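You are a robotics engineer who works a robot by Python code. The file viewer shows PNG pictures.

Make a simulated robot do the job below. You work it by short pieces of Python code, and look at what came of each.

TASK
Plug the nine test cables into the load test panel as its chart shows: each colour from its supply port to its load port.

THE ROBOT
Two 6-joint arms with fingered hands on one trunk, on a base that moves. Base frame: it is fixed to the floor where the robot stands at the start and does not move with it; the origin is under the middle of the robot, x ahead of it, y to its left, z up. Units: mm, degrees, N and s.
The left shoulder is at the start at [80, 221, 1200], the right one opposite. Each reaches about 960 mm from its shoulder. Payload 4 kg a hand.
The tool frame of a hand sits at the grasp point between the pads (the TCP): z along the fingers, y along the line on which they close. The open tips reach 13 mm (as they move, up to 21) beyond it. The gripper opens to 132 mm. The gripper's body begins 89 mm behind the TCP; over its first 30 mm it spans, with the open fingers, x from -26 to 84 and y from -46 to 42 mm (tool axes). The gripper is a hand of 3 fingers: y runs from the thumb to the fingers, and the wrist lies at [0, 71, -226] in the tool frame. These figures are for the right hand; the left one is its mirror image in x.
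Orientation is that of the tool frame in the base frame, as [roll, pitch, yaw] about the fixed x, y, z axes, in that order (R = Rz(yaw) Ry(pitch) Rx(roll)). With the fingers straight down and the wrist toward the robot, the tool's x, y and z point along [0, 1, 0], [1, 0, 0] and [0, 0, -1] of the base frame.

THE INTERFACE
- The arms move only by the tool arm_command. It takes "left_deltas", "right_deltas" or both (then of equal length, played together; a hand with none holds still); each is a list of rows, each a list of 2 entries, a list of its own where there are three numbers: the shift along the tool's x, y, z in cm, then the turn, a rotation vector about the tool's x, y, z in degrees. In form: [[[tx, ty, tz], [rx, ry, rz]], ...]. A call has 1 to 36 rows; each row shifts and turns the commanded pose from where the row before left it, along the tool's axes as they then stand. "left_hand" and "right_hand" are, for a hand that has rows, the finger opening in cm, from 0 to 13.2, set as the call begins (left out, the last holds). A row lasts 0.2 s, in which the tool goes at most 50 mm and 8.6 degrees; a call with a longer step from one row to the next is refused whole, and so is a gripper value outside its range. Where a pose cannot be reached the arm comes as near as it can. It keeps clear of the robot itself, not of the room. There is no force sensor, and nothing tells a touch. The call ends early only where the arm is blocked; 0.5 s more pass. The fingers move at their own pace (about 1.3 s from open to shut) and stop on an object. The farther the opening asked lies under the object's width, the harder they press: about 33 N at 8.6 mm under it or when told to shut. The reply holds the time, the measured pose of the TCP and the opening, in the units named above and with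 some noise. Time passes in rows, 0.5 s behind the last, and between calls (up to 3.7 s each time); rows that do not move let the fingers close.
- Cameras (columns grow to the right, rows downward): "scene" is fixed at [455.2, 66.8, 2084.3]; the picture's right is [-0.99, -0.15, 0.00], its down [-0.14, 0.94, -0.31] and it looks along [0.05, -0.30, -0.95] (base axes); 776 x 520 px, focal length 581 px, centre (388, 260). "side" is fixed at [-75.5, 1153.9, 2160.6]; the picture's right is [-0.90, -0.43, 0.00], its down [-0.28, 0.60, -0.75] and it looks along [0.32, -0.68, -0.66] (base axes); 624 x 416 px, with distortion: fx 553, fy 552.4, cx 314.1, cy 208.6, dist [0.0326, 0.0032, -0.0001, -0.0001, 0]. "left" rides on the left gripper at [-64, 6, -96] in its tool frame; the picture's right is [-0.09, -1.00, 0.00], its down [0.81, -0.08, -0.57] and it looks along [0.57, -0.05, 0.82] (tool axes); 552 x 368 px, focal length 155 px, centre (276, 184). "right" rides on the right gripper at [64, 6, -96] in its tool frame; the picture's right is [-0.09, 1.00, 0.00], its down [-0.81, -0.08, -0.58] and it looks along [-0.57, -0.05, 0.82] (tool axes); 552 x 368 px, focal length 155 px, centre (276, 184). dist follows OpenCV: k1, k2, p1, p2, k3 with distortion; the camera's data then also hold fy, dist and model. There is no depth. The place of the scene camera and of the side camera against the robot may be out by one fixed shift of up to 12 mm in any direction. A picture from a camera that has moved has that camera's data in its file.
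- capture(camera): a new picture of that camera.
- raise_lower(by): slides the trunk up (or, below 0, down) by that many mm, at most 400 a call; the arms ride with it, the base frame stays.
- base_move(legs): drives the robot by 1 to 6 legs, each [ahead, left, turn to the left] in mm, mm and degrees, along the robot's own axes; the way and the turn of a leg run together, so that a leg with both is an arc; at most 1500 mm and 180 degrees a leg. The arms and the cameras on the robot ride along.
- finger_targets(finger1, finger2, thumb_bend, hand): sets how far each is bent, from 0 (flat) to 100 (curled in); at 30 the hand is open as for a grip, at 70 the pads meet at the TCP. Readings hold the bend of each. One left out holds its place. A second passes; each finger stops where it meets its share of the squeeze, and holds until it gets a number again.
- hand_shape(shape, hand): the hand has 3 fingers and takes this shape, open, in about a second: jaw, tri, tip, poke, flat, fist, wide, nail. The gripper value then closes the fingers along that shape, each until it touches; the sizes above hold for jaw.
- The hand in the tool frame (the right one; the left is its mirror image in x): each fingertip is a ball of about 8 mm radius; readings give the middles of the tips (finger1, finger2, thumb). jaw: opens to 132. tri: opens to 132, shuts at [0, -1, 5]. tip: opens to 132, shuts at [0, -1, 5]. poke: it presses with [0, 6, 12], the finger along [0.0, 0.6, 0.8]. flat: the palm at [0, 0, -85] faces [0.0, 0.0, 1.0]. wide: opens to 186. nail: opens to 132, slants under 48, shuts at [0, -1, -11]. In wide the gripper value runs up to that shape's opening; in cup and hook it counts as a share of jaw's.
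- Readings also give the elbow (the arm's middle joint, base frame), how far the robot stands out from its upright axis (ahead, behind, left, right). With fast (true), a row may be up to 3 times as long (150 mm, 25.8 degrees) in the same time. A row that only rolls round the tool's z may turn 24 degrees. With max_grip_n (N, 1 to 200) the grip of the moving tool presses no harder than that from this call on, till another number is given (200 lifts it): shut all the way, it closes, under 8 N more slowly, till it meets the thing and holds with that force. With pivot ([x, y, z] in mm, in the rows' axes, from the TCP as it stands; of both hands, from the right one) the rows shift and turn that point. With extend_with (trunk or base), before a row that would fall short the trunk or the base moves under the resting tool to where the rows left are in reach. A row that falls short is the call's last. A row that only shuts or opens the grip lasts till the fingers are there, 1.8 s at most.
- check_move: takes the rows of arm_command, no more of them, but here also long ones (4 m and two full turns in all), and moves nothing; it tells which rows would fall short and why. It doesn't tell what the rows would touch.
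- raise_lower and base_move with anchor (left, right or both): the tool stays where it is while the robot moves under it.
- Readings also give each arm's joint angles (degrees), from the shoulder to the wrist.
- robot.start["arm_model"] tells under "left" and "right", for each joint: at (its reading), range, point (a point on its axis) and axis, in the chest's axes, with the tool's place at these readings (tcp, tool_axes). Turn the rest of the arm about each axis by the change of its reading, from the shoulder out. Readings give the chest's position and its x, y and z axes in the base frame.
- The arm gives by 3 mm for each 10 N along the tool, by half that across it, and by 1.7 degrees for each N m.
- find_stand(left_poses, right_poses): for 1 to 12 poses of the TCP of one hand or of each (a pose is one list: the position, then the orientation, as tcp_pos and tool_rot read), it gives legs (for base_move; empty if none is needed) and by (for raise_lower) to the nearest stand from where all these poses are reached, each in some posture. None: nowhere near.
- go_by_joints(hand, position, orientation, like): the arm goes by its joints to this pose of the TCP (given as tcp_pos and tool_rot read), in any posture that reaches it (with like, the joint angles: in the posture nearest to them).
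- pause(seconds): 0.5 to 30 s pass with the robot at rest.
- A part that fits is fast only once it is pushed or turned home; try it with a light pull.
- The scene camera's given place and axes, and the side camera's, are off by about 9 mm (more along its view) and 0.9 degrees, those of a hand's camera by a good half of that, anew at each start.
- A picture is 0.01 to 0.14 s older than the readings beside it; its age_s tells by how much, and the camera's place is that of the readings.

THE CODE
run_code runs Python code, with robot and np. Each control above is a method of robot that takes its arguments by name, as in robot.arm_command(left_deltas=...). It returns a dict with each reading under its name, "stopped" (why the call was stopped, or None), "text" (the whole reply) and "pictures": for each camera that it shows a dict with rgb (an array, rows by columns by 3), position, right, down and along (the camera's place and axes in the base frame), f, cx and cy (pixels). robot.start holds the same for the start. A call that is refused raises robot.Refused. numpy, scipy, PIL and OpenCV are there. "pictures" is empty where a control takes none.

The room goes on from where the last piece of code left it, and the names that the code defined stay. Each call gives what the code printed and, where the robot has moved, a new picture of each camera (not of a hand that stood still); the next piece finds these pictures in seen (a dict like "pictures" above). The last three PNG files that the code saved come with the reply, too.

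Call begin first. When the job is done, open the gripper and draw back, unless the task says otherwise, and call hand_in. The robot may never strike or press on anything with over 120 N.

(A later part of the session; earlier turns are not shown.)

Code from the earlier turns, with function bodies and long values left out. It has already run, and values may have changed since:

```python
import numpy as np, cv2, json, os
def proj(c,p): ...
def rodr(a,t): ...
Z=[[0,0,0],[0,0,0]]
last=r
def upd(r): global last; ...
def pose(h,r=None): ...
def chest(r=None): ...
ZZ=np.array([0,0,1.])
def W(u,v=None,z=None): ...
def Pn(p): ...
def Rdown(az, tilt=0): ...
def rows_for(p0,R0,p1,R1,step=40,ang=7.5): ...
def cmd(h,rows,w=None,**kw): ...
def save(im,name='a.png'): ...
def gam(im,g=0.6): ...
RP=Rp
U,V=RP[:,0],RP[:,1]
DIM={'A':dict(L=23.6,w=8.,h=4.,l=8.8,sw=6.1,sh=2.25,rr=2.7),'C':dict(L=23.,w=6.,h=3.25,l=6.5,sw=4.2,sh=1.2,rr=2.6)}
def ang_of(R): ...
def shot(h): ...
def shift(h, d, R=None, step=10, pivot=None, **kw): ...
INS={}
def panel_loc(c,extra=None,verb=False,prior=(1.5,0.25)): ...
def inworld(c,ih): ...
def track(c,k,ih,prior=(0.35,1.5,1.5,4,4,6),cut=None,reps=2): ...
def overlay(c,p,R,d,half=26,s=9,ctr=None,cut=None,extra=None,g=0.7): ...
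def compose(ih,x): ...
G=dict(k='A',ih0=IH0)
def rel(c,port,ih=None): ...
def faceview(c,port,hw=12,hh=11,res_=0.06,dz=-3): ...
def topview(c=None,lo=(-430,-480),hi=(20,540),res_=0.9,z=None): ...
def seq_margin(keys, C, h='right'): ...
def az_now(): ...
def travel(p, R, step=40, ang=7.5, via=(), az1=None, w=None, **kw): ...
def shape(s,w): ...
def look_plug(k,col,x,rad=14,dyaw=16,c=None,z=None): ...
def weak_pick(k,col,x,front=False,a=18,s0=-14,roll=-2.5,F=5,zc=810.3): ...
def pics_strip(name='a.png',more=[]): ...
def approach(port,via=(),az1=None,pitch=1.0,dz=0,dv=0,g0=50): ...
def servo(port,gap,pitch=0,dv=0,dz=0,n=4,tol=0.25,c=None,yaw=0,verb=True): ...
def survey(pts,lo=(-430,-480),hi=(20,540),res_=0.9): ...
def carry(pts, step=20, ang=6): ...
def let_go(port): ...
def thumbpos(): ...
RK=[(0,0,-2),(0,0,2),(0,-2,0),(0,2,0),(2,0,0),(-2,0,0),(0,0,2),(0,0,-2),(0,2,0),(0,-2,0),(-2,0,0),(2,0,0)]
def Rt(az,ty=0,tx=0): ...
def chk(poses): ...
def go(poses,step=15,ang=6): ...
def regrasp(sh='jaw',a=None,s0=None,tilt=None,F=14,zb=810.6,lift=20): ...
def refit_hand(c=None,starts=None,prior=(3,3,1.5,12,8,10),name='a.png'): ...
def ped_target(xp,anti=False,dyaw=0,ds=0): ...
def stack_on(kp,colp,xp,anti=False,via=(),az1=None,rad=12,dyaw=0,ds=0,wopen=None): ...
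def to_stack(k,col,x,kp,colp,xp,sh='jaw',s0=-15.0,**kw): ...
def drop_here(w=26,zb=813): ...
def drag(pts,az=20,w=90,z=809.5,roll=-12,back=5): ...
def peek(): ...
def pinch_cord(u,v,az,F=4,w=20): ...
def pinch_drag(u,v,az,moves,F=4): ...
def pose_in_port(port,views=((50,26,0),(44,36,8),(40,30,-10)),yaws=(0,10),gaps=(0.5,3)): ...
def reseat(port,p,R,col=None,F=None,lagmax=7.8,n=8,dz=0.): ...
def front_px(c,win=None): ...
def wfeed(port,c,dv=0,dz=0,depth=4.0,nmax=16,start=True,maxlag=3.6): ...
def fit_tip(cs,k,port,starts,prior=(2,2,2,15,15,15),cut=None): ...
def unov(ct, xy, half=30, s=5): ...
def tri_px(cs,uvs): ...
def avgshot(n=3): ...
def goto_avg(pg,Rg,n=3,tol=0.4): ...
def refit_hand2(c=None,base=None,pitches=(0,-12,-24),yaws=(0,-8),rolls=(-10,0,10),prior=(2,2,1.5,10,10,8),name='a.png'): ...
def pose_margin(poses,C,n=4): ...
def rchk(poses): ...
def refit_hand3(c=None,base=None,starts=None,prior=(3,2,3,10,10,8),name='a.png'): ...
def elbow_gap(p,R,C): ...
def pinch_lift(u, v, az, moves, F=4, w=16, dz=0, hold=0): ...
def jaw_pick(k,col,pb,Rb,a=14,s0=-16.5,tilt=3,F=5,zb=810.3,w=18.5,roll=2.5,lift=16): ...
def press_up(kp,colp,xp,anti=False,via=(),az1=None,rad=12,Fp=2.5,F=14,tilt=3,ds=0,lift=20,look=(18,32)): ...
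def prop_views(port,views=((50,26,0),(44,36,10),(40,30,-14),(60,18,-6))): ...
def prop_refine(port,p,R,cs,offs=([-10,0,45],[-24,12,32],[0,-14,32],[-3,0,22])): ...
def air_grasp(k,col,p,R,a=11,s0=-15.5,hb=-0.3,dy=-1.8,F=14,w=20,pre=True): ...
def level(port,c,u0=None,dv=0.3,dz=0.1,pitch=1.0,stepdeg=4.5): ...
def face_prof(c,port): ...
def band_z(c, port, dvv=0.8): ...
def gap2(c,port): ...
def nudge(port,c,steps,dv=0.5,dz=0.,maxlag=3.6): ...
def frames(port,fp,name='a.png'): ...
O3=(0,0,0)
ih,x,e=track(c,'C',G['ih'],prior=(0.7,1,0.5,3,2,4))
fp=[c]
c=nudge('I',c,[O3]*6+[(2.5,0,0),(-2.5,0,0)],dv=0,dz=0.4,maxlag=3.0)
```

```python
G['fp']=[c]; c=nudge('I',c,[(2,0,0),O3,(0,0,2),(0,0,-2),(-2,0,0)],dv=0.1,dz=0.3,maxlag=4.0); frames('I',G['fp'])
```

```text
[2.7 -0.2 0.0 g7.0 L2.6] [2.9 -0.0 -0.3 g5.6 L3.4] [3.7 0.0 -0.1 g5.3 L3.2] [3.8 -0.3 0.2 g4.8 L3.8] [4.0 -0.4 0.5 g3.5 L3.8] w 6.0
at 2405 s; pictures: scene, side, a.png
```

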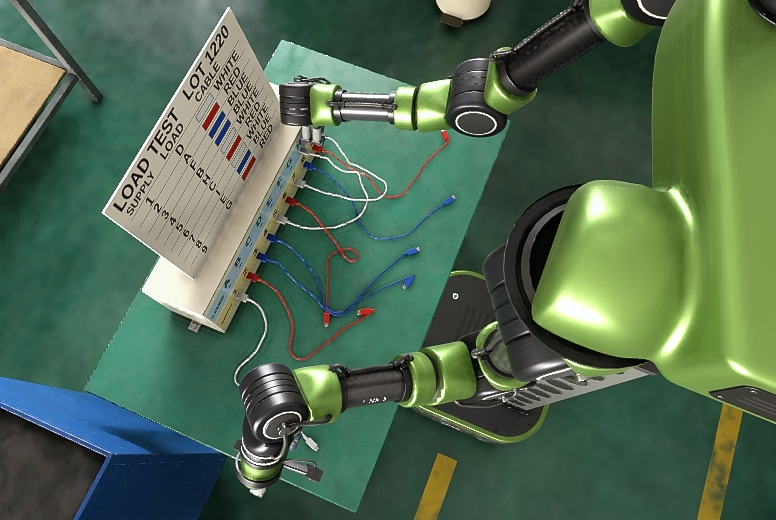

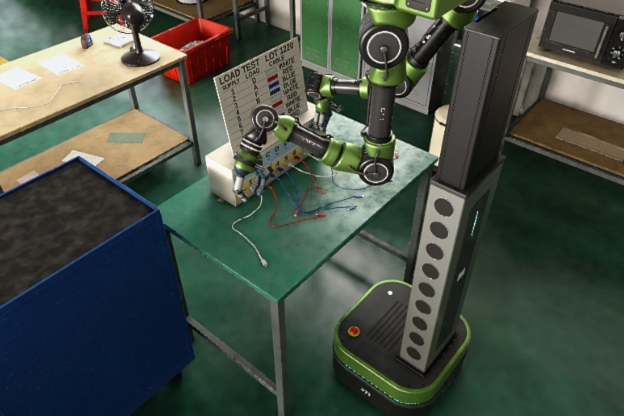

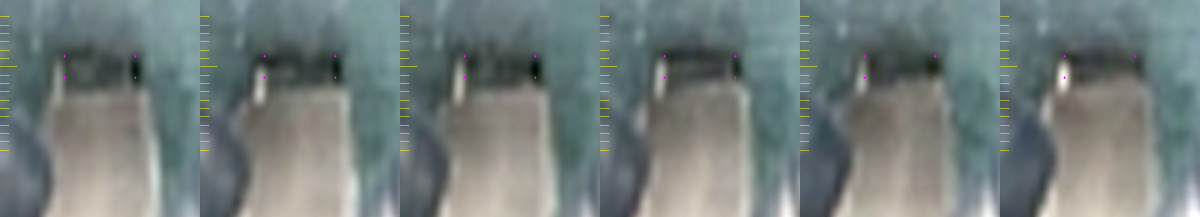

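```python
cmd('right',[Z],max_grip_n=24); G['fp']=[c]; c=nudge('I',c,RK[:8],dv=0.,dz=0.2,maxlag=6.5); frames('I',G['fp'])
```

```text
[4.6 -0.7 0.2 g4.8 L4.2] [5.0 -0.2 0.4 g3.5 L4.7] [5.5 -0.3 -0.0 g4.5 L5.0] [5.6 -0.3 -0.3 g4.1 L5.9] [6.1 0.1 0.3 g3.7 L6.0] [7.0 -0.1 0.1 g3.4 L5.6] [7.6 0.1 -0.1 g3.2 L5.9] [9.6 0.3 0.2 g1.3 L4.5] w 6.4
at 2417 s; pictures: scene, right, side, a.png
```

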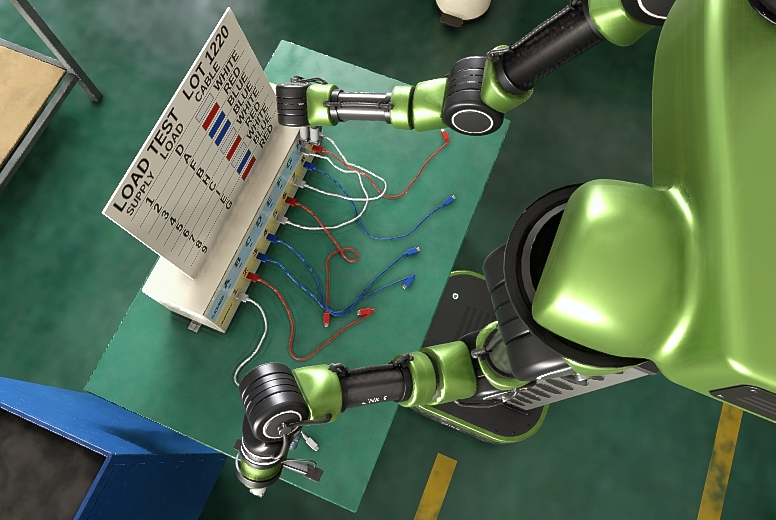

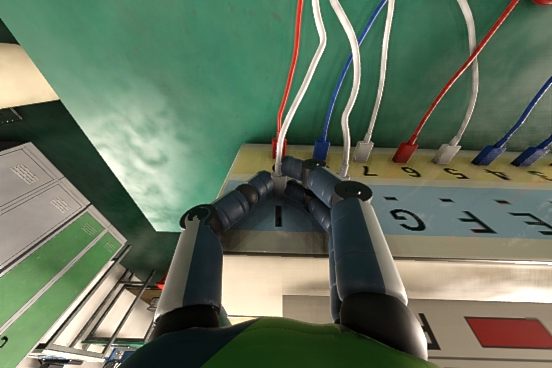

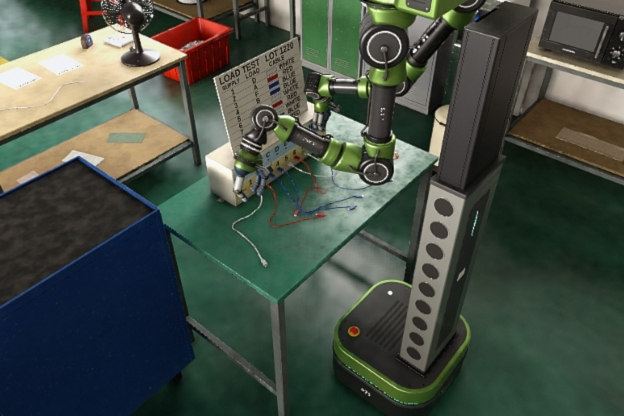

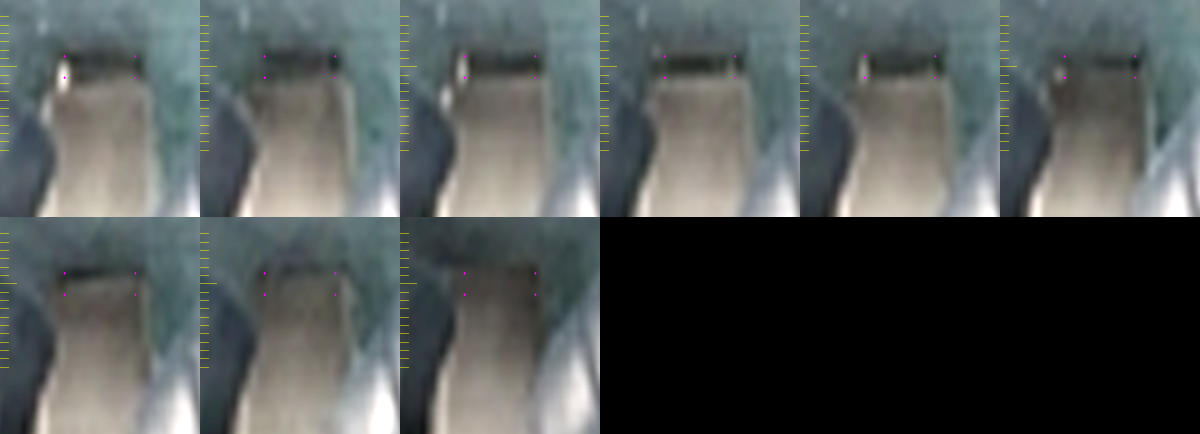

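```python
c=nudge('I',c,RK[8:12],dv=0.,dz=0.1,maxlag=6.3); print(let_go('I')); p,R=pose_in_port('I'); ims=G['ppics']; p,R=pose_in_port('H'); save(np.hstack(ims+G['ppics'][:2]))
```

```text
[9.6 0.4 -0.2 g1.2 L5.4] [9.8 0.3 0.1 g1.2 L6.1] [9.9 0.5 0.4 g0.3 L6.2] [10.0 0.2 0.1 g1.3 L6.2] w 6.4
seat I [-0.14  0.04 -0.02] [ 0.33 -0.09 -0.11] 0.83
-0.13926321040177259
I 0.82 [-0.42  0.73 -0.61] [ 0.28 -2.38 -2.07]
H 0.78 [-0.92  0.77  0.14] [ 1.1  -0.57 -0.02]
at 2430 s; pictures: scene, right, side, a.png
```

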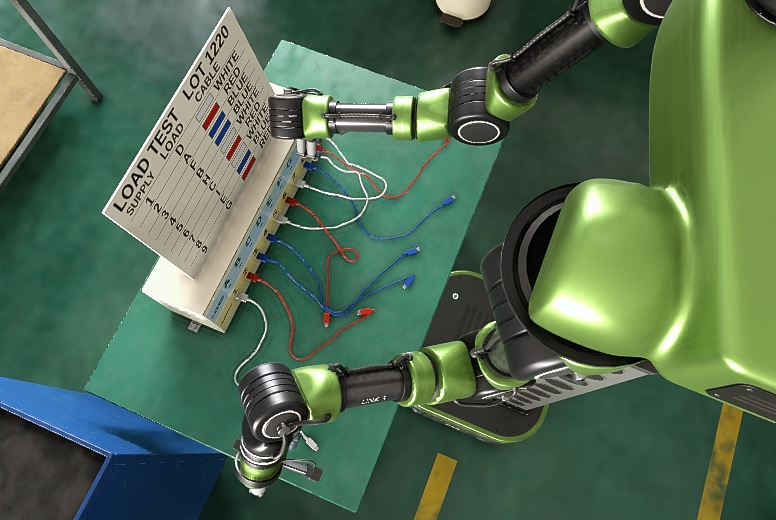

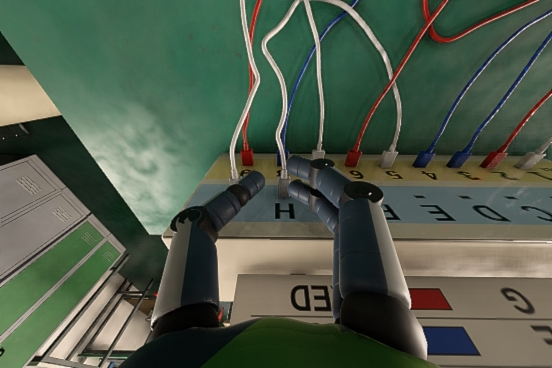

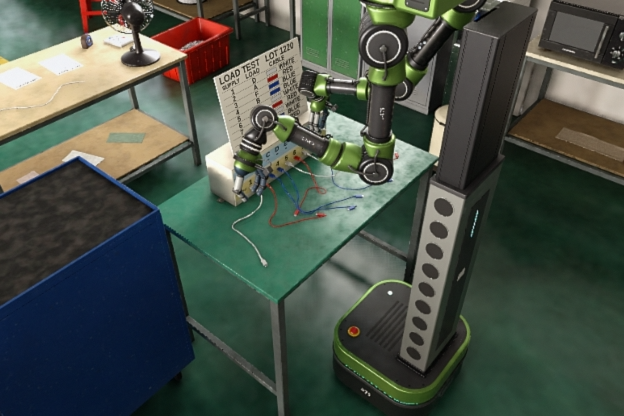

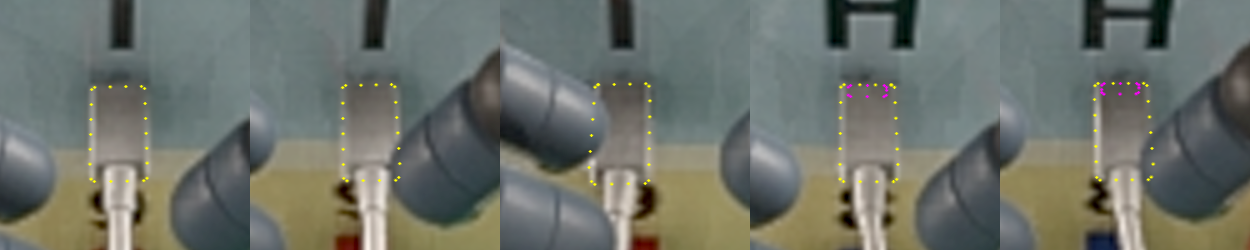

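```python
shift('right',-U*40+ZZ*25,step=20)
im=survey([(-150,-150,990,186),(-230,-230,930,170),(-270,-360,880,150)],lo=(-430,-480),hi=(20,120),res_=0.6); save(im,'a.png')
```

```text
at 2435 s; pictures: scene, right, side, a.png
```

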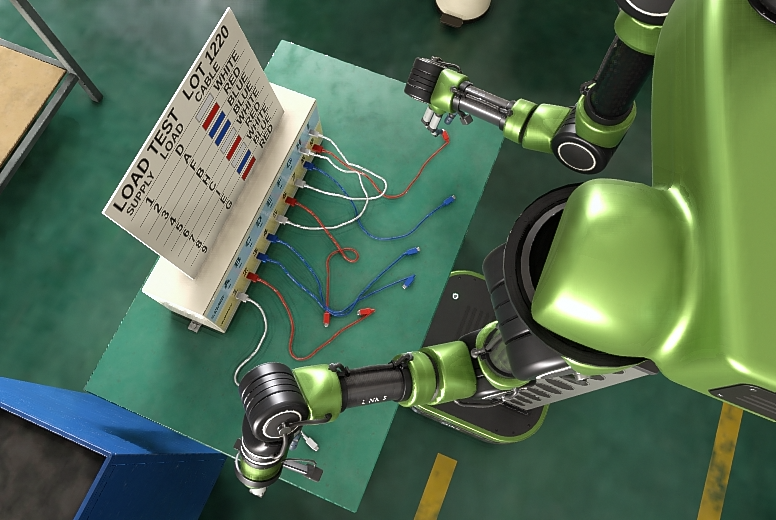

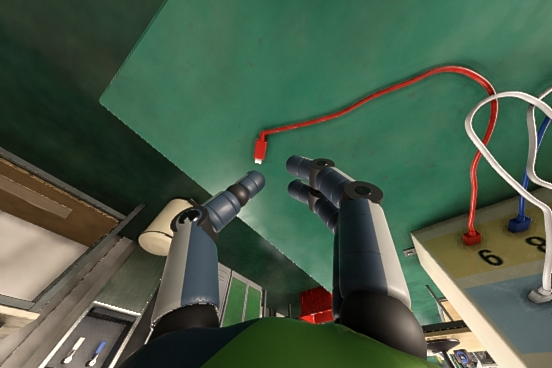

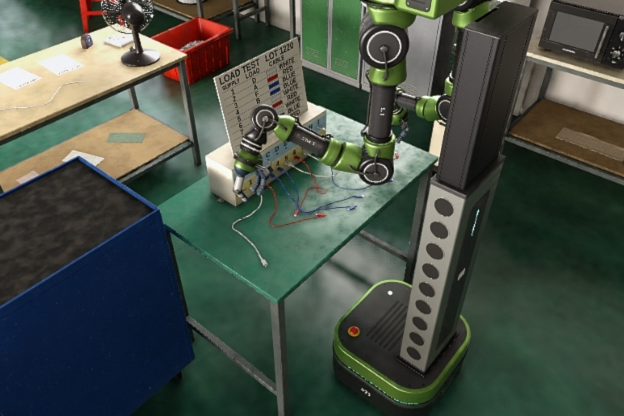

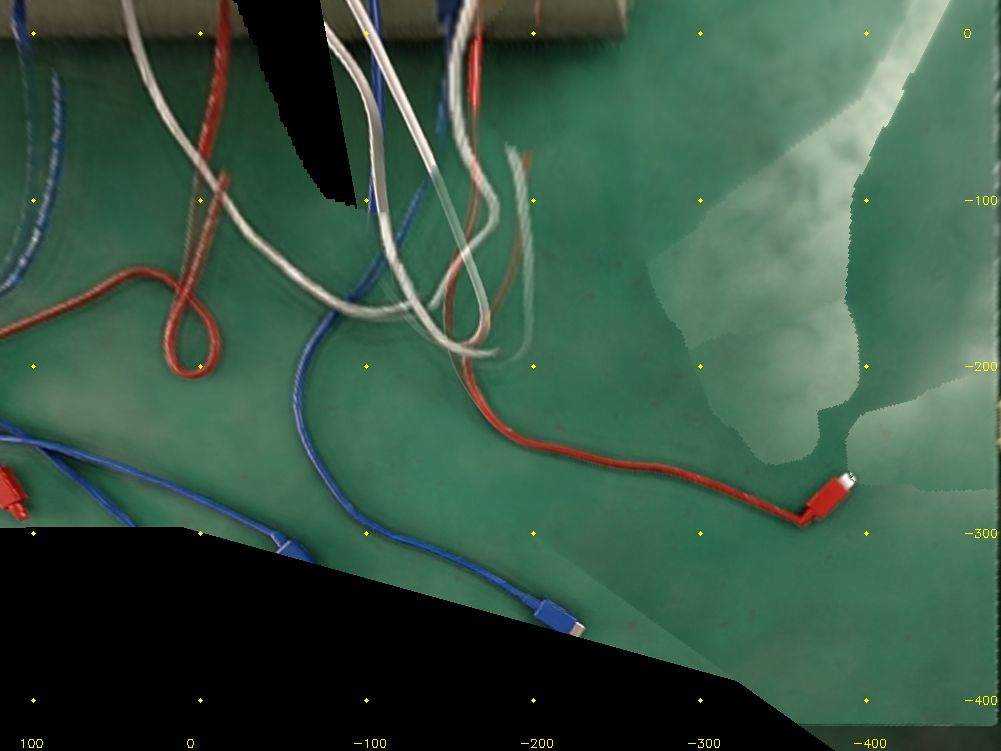

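```python
ok=weak_pick('C','r',np.array([-270.,-387,-48]),s0=-12); print(ok); pics_strip()
def turn_about(q,daz,step=6,d=(0,0,0)):
    p0,R0=pose('right'); n=int(np.ceil(abs(daz)/15)); ps=[]
    for s in np.arange(1,n+1)/n:
        T=rodr([0,0,1],np.radians(daz*s)); ps.append((q+T@(p0-q)+RP@np.array(d,float)*s,T@R0))
    return ps
p,R=inworld(G['pics'][2],G['ih']); ps=turn_about(p+R@[-33,0,0],-85); print(chk(ps))
```

```text
pick [-269.53 -385.74  -46.19] sc 1.11 z 0.8 [0.13 0.32 1.92] w 9.5 7.6 fit [ 0.13  0.63  0.03 -6.11 -8.68  1.92] 0.91
True
{'joint': 8, 'table': -2, 'panel': 190, 'arm': 306}
at 2446 s; pictures: scene, right, side, a.png
```

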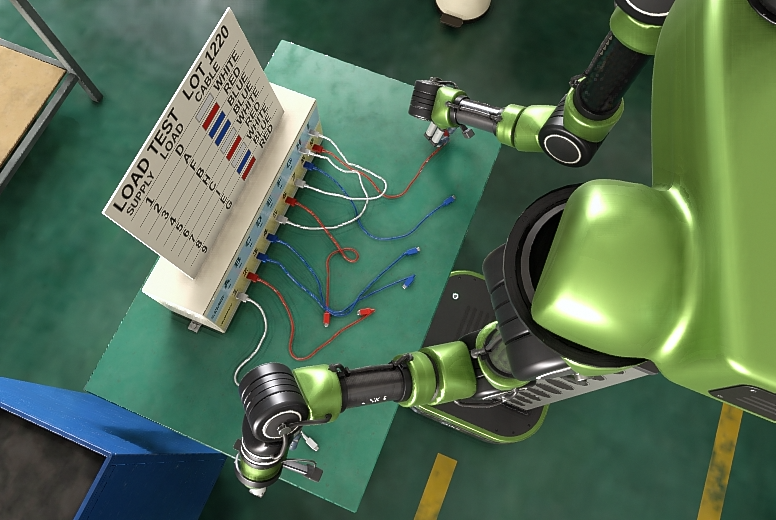

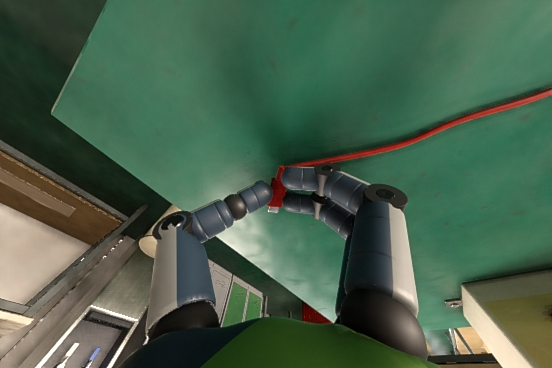

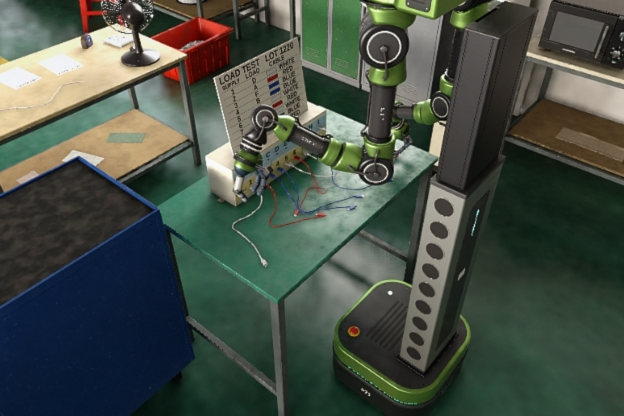

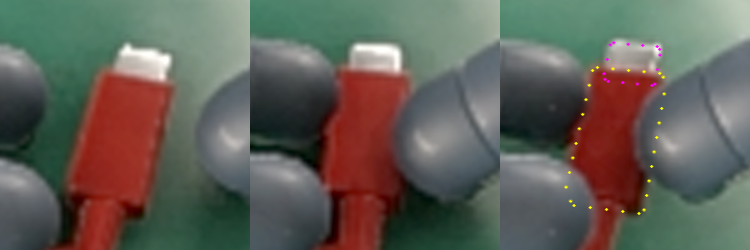

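```python
def run(ps,step=12,ang=5):
    o=chk(ps); assert o['joint']>=1 and o['panel']>=2 and o['arm']>=10,o
    p0,R0=pose('right'); rows=[]
    for p,R in ps: rows+=rows_for(p0,R0,p,R,step,ang); p0,R0=p,R
    return cmd('right',rows)
shift('right',-ZZ*8); c=shot('right'); p,R=inworld(c,G['ih']); run(turn_about(p+R@[-33,0,0],-90,d=(-3,-8,0))); upd(robot.pause(seconds=12)); print(last['right_grip_width'])
c=shot('right'); save(np.hstack([overlay(c,*inworld(c,G['ih']),d,half=50,s=4) for d in(None,DIM['C'])]),'a.png')
```

```text
7.0
at 2463 s; pictures: scene, right, side, a.png
```

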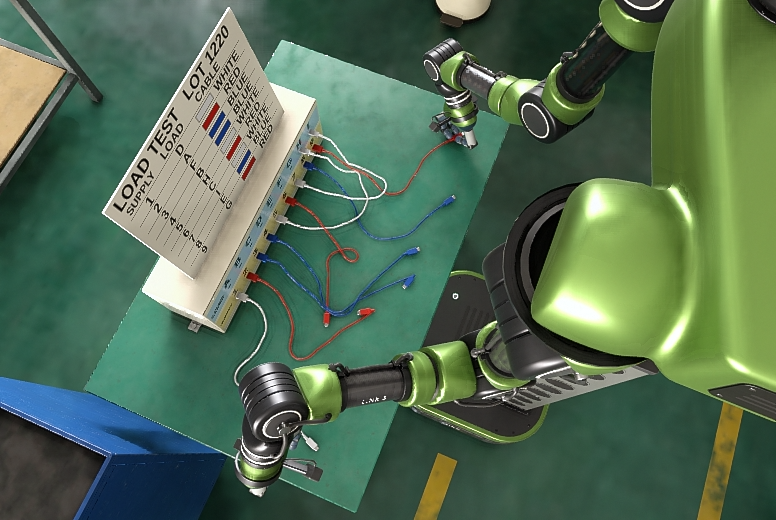

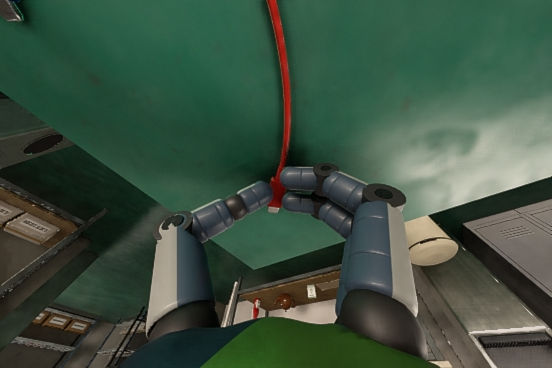

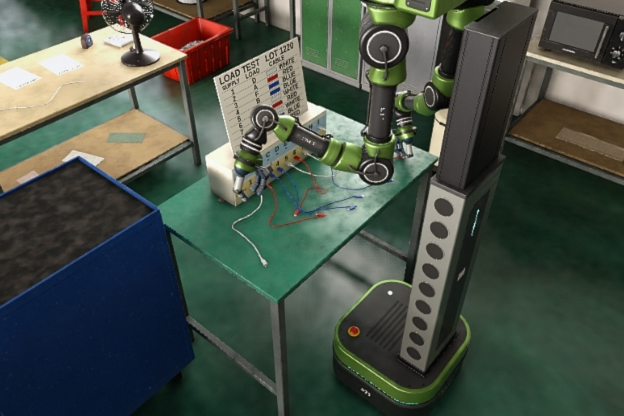

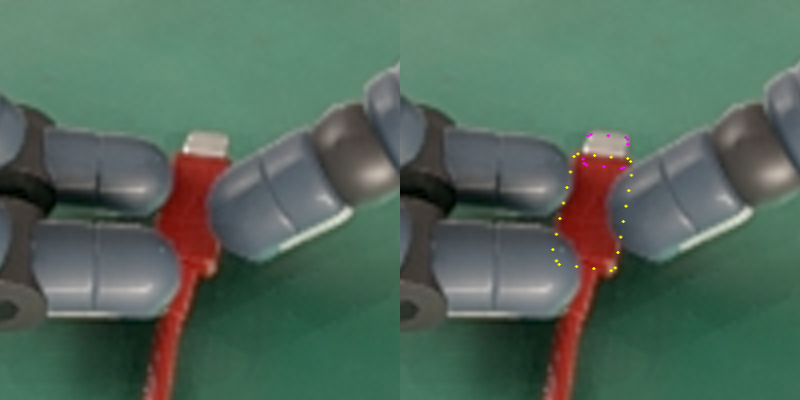

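```python
p,R=inworld(c,G['ih']); x=np.r_[Pn(p)[:2],ang_of(R)[0]%360]; print(x)
drop_here(w=21,zb=811.5); c,x,s_,e=look_plug('C','r',x,dyaw=24); print(x,s_,e)
save(topview(c,lo=(-400,-460),hi=(-200,-220),res_=0.4),'b.png')
ok=weak_pick('C','r',x); print(ok); pics_strip()
```

```text
[-318.07 -392.7   226.05]
[-315.98 -392.98  233.41] 1.2895361 0.7638884260091898
pick [-316.83 -393.85  234.04] sc 1.28 z 0.8 [-0.2   0.27  1.59] w 4.8 5.4 fit [ 0.72  1.22  0.24  0.32 -1.75  4.97] 1.05
True
at 2473 s; pictures: scene, right, side, b.png, a.png
```

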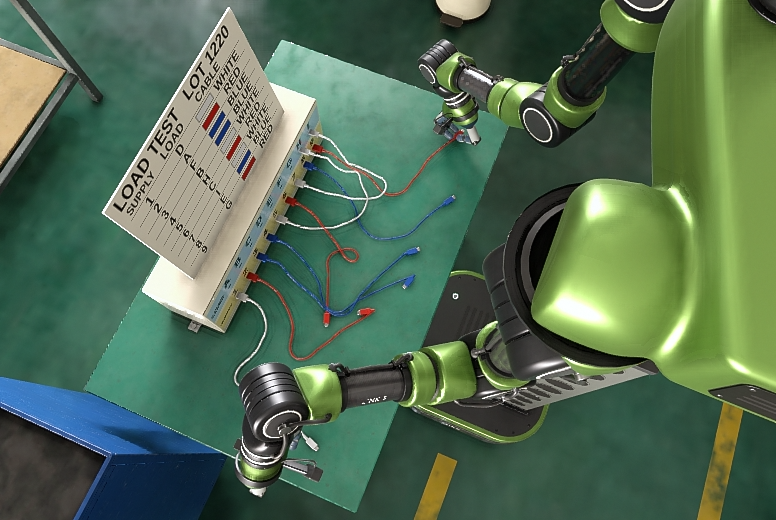

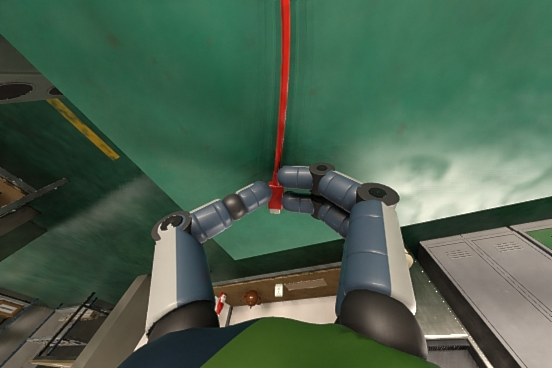

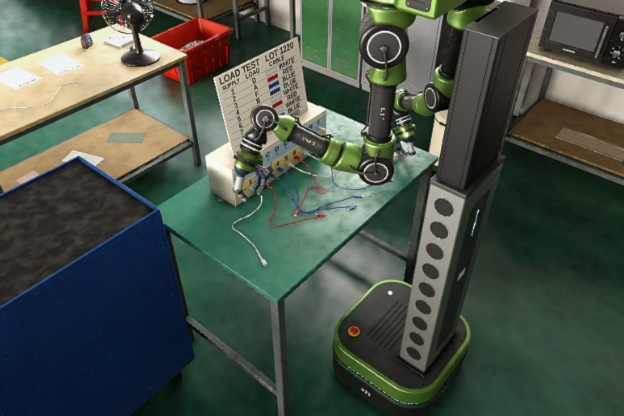

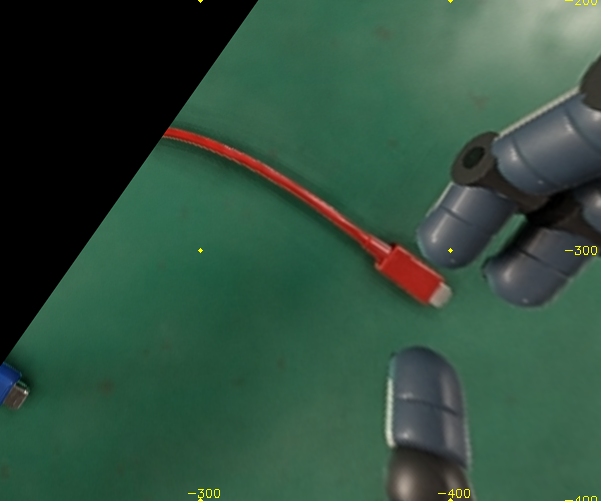

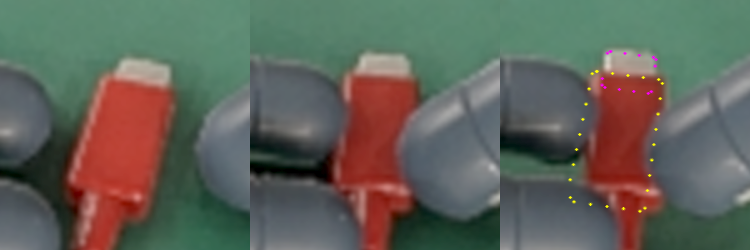

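```python
ih=refit_hand3(G['pics'][2],starts=[(0,1,0,0,0,yw) for yw in(5,10,15)],prior=(0.7,2,1,5,4,8),name='b.png'); G['ih']=G['fit']=G['ih0']=ih
print(az_now(),Pn(pose('right')[0]))
carry([(-312,-398,828,98),(-300,-418,836,128),(-262,-425,865,158),(-215,-395,905,183)],step=14,ang=5)
c=shot('right'); ih,xx,e=track(c,'C',G['ih'],prior=(0.5,2,1.5,5,4,8)); print(xx,e,last['right_grip_width']); G['ih']=ih
save(np.hstack([overlay(c,*inworld(c,G['ih']),d,half=40,s=5) for d in(None,DIM['C'])]),'a.png')
```

```text
0.989 [0.72 1.73 0.74] [ 0.73 -2.69  9.42]
0.997 [0.68 1.79 0.72] [ 2.06 -2.59 10.17]
1.052 [0.84 2.14 0.38] [ 0.36 -1.99  4.76]
balls [-34.98   7.48   7.66 -11.1   12.46   6.21 -20.06 -12.45   9.47] world [-116.55    2.61    0.71]
71.90926365495949 [-307.37 -376.31  812.6 ]
[0.17 0.05 0.32 0.35 1.82 0.39] 1.0833636503336468 5.3
at 2479 s; pictures: scene, right, side, b.png, a.png
```

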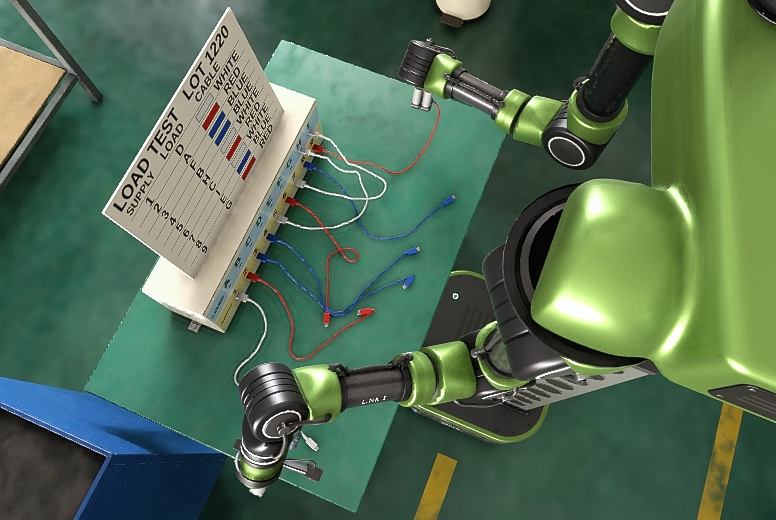

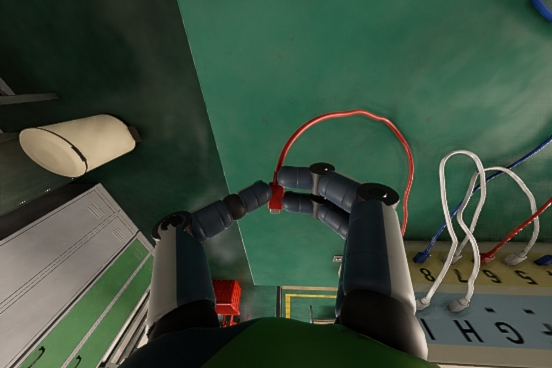

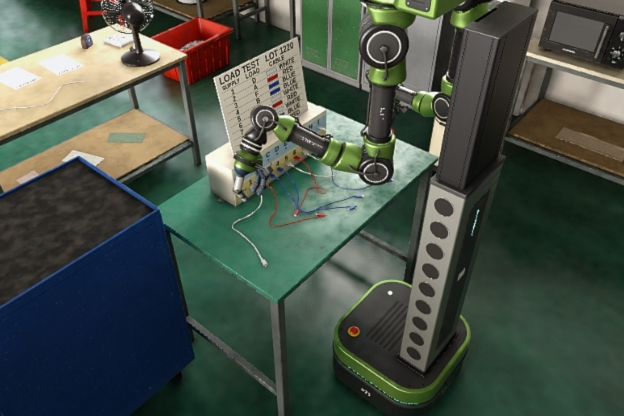

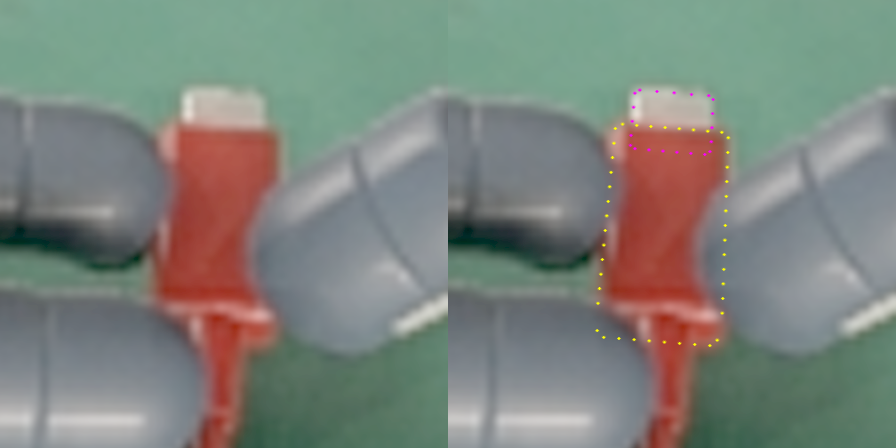

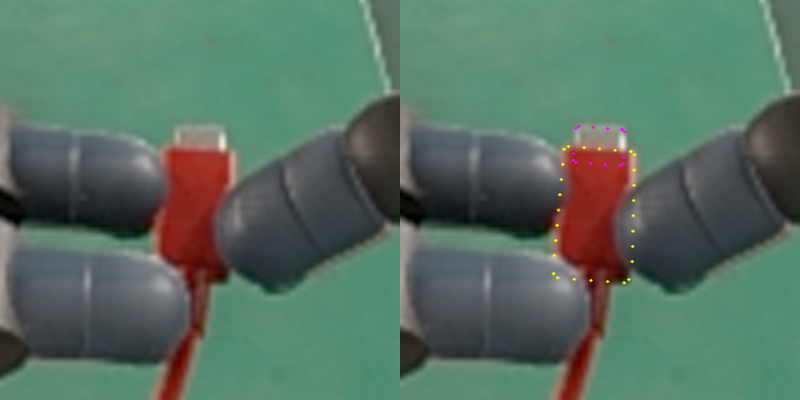

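```python
print(seq_margin([(-215,-395,905,183),(-170,-330,965,186),(-130,-220,995,186),(-110,-120,985,186),(-20,-100,912,190)],chest()))
carry([(-175,-335,960,186),(-135,-225,990,186),(-110,-125,980,186)],step=14,ang=5)
c=panel_loc(shot('right')); ih,xx,e=track(c,'C',G['ih'],prior=(0.5,2,1.5,5,4,8)); print(xx,e,last['right_grip_width']); G['ih']=ih
save(np.hstack([overlay(c,*inworld(c,G['ih']),d,half=40,s=5) for d in(None,DIM['C'])]),'a.png')
```

```text
10.30064685123753
[-0.05  0.53  0.05 -0.67 -0.72 -1.47] 1.113141991548791 4.9
at 2484 s; pictures: scene, right, side, a.png
```

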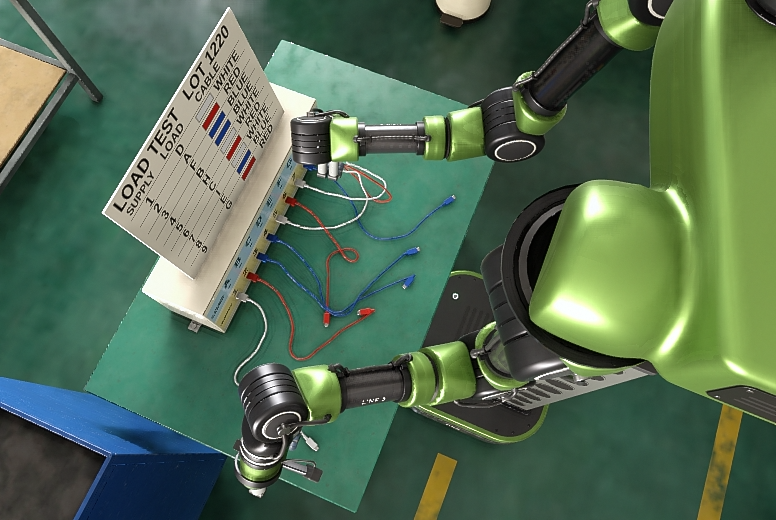

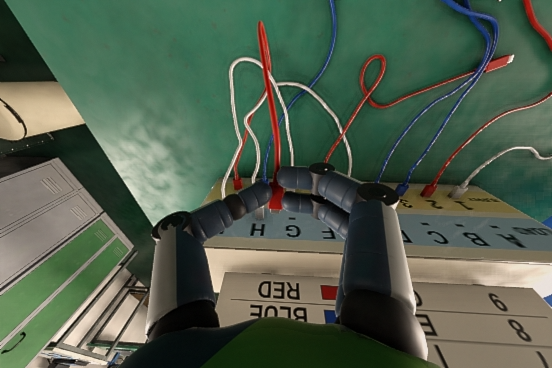

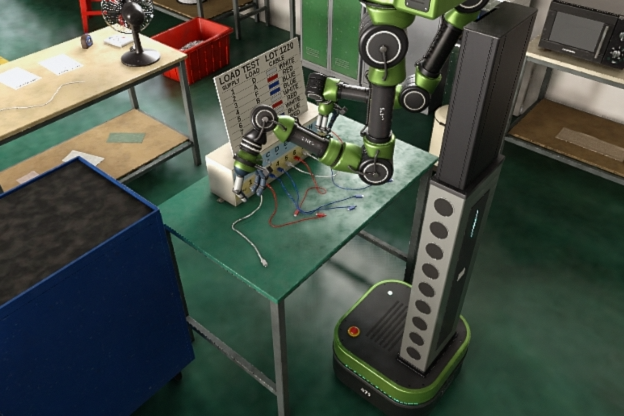

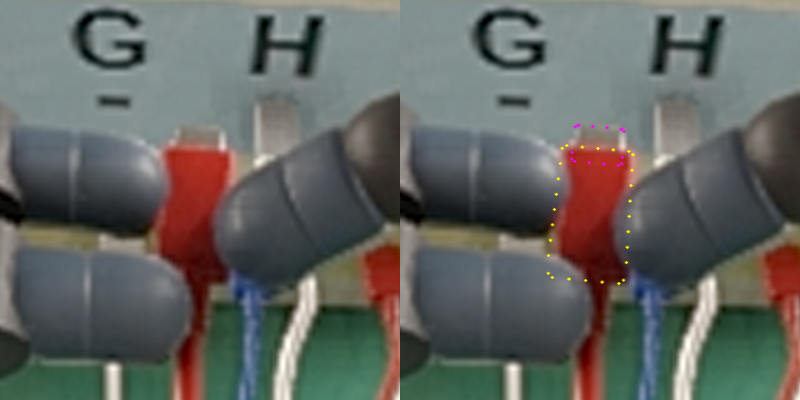

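```python
G['ih0']=G['ih']
c=approach('G',via=[W(-85,-105,950)],az1=186,pitch=5)
c=servo('G',3.0,5,0,0.3,c=c,tol=0.25,n=5)
save(np.hstack([overlay(c,*inworld(c,G['ih']),d,half=24,s=9) for d in(None,DIM['C'])]+[cv2.resize(faceview(c,'G',hw=12,hh=13,dz=-5),(400,432))]),'b.png')
```

```text
in hand [ 0.04  0.02  0.48  0.32 -1.75  0.9 ] 1.48 w 2.5
  in hand [ 0.13  0.73  0.97 -0.33  1.53 -5.23] 0.76 w 0.0
  front extents at home [-1.67 -7.41 -4.83 -2.59  0.36] f0 -0.88
  servo [-2.53 -0.2   0.1  -0.41  4.54  0.12]
at 2491 s; pictures: scene, right, side, b.png
```

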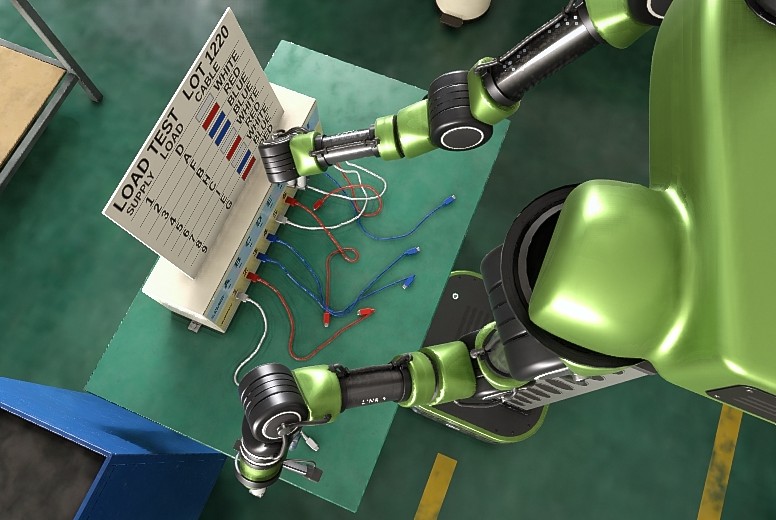

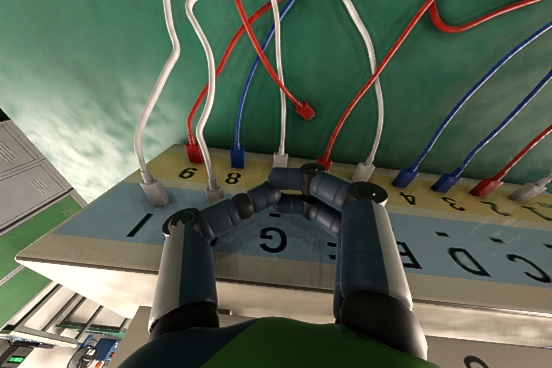

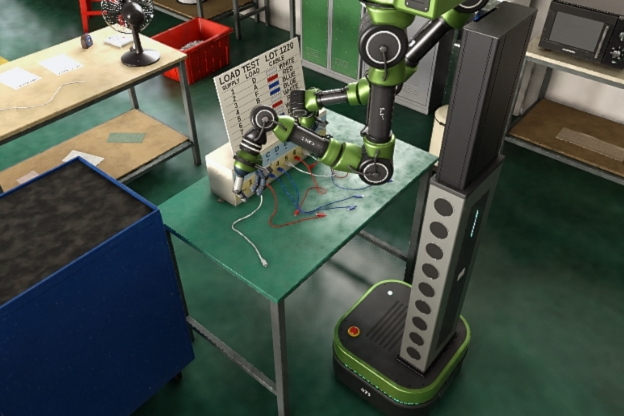

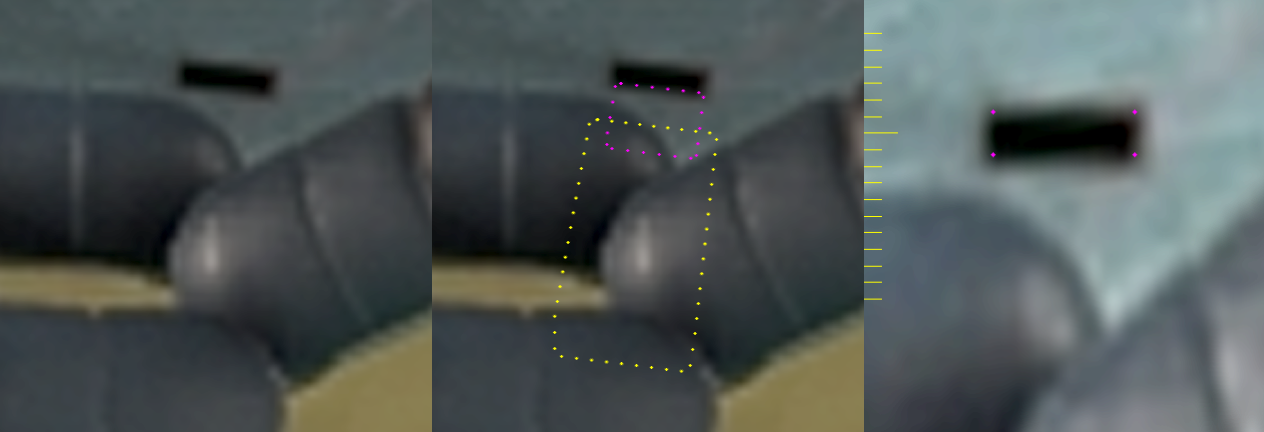

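```python
shift('right',-U*30+ZZ*10,step=15); shape('jaw',50); cs=[]
for u,v,z,az in ((-70,-70,930,186),(-120,-60,930,186),(-100,-30,930,215),(-90,-40,935,150)):
    travel(W(u,v,z),Rdown(az),az1=az,step=25); cs.append(panel_loc(shot('right')))
ctrs=[proj(q,W(-80,-70,815)) for q in cs]
save(np.hstack([overlay(q,W(0,0,0),np.eye(3),None,half=50,s=3,ctr=ct,g=0.6) for q,ct in zip(cs,ctrs)]),'a.png')
```

```text
at 2501 s; pictures: scene, right, side, a.png
```

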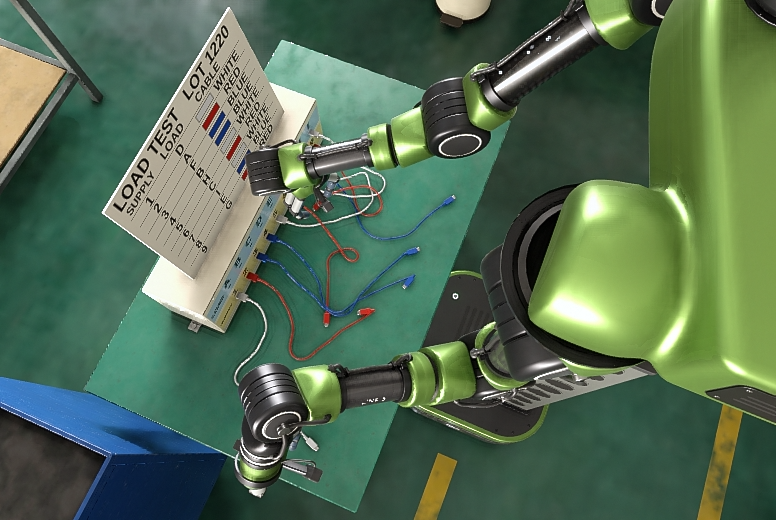

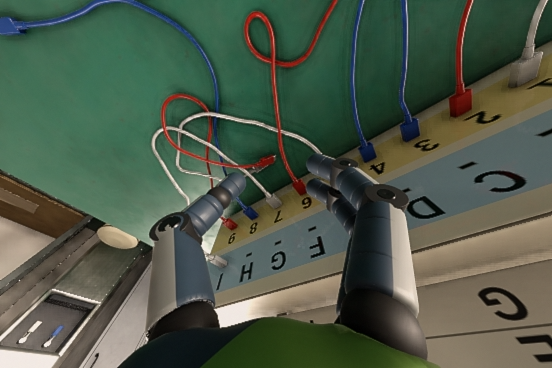

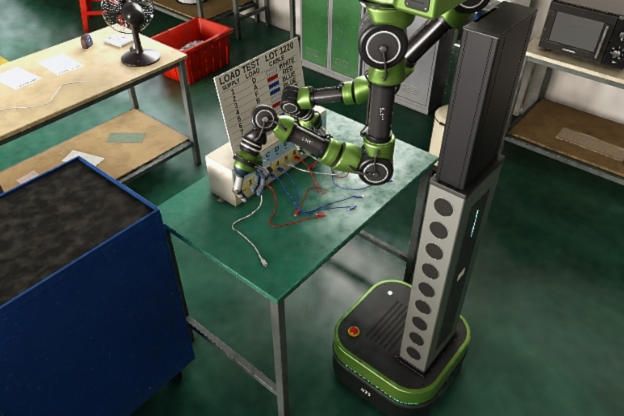

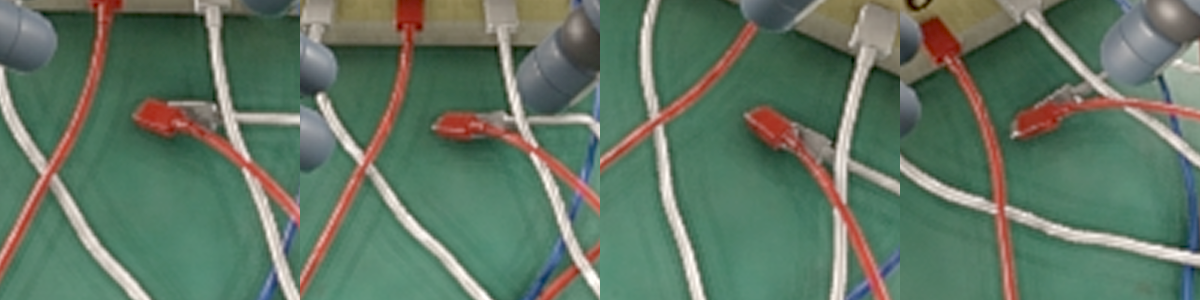

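```python
cmd('right',[Z],w=24); travel(W(-90,-110,975),Rdown(186),az1=186,step=25); c=panel_loc(shot('right')); 
travel(W(-55,-175,950),Rdown(186),az1=186,step=25); c2=panel_loc(shot('right'))
save(np.vstack([cv2.resize(gam(q['rgb'][20:260,120:440],0.7).astype(np.uint8)[::-1,::-1],None,fx=3,fy=3,interpolation=cv2.INTER_CUBIC) for q in(c,c2)]),'a.png')
```

```text
at 2505 s; pictures: scene, right, side, a.png
```

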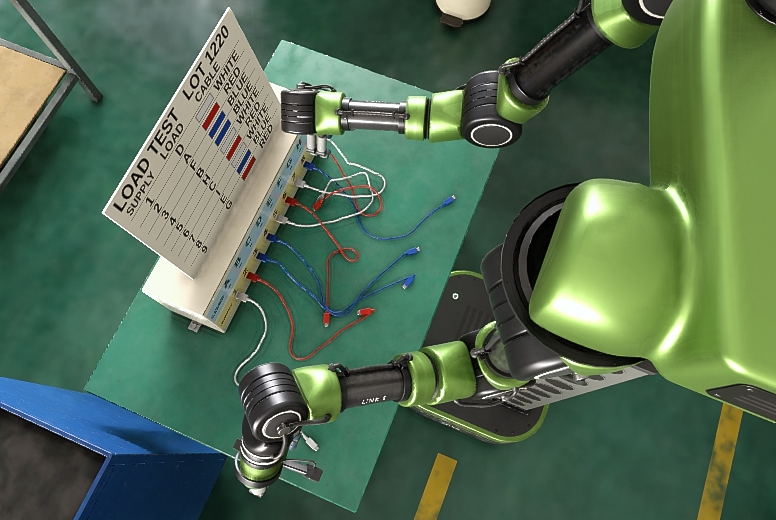

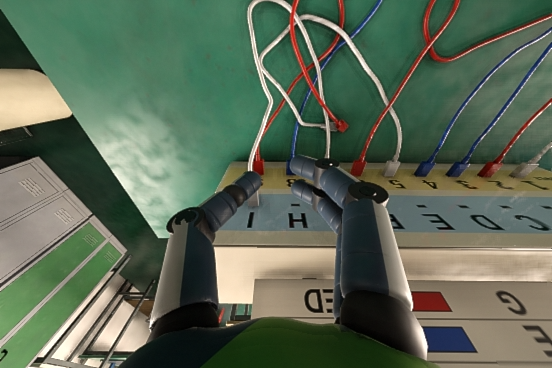

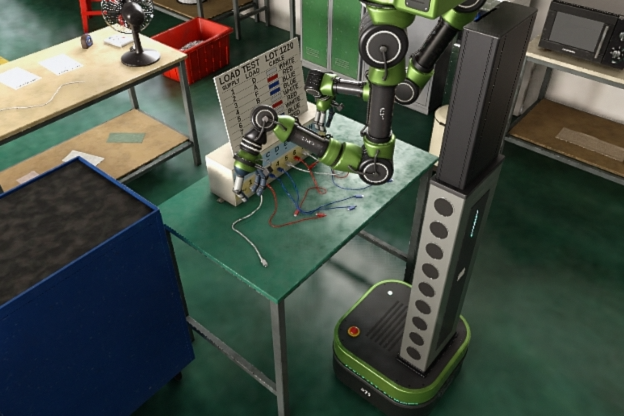

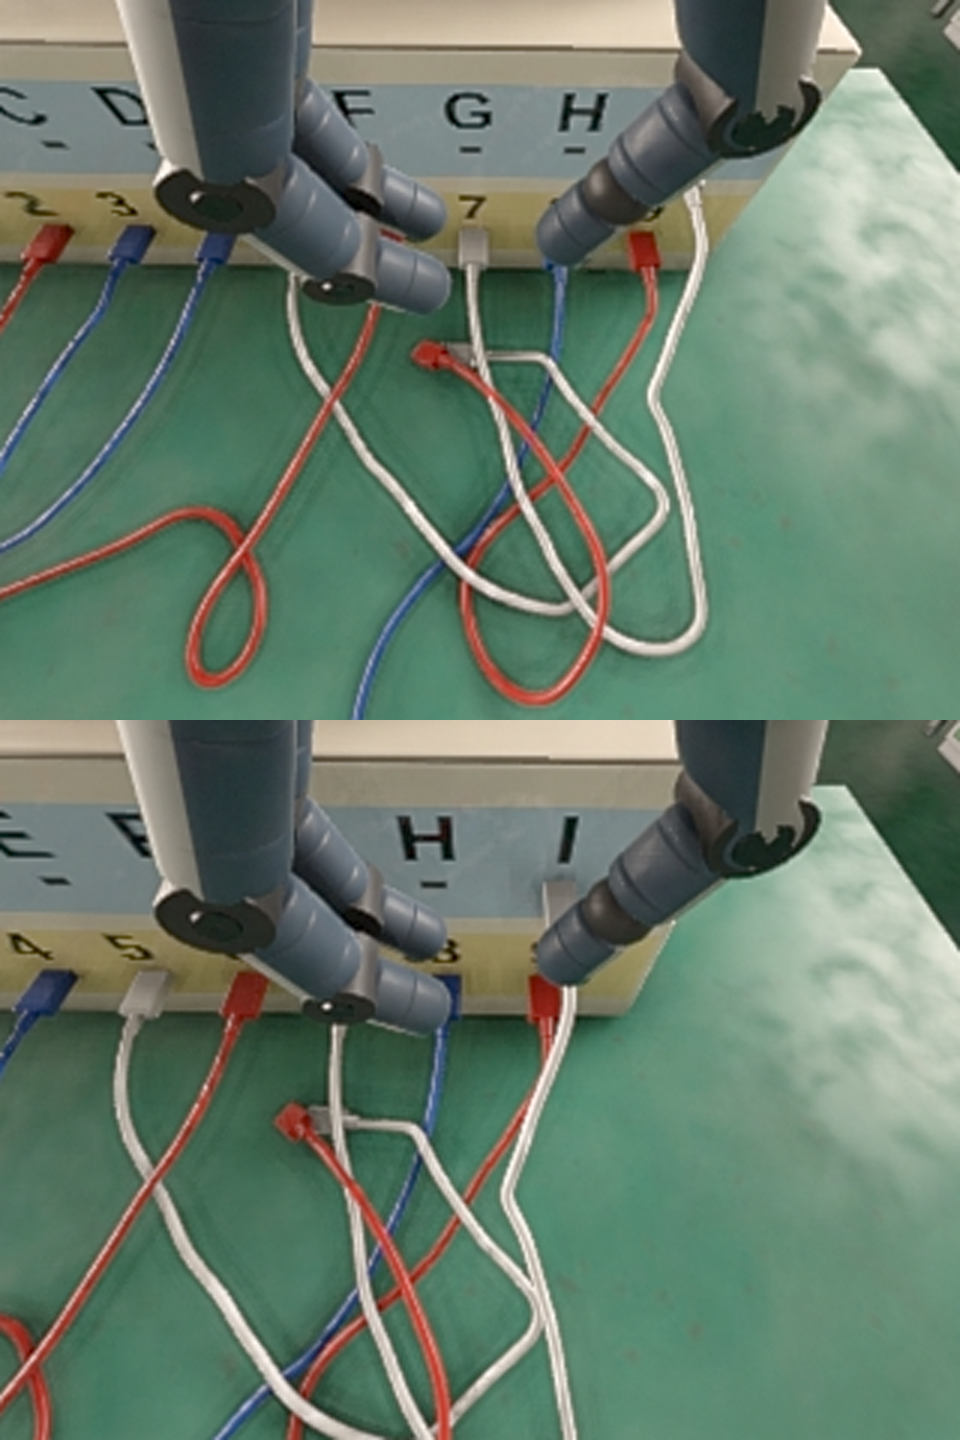

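```python
INS.pop('H',None); cs4=cs
save(np.vstack([np.hstack([overlay(q,W(0,0,0),np.eye(3),None,half=28,s=10,ctr=ct,g=0.6) for q,ct in zip(cs[i:i+2],ctrs[i:i+2])]) for i in(0,2)]),'a.png')
```

```text
at 2505 s; pictures: a.png
```

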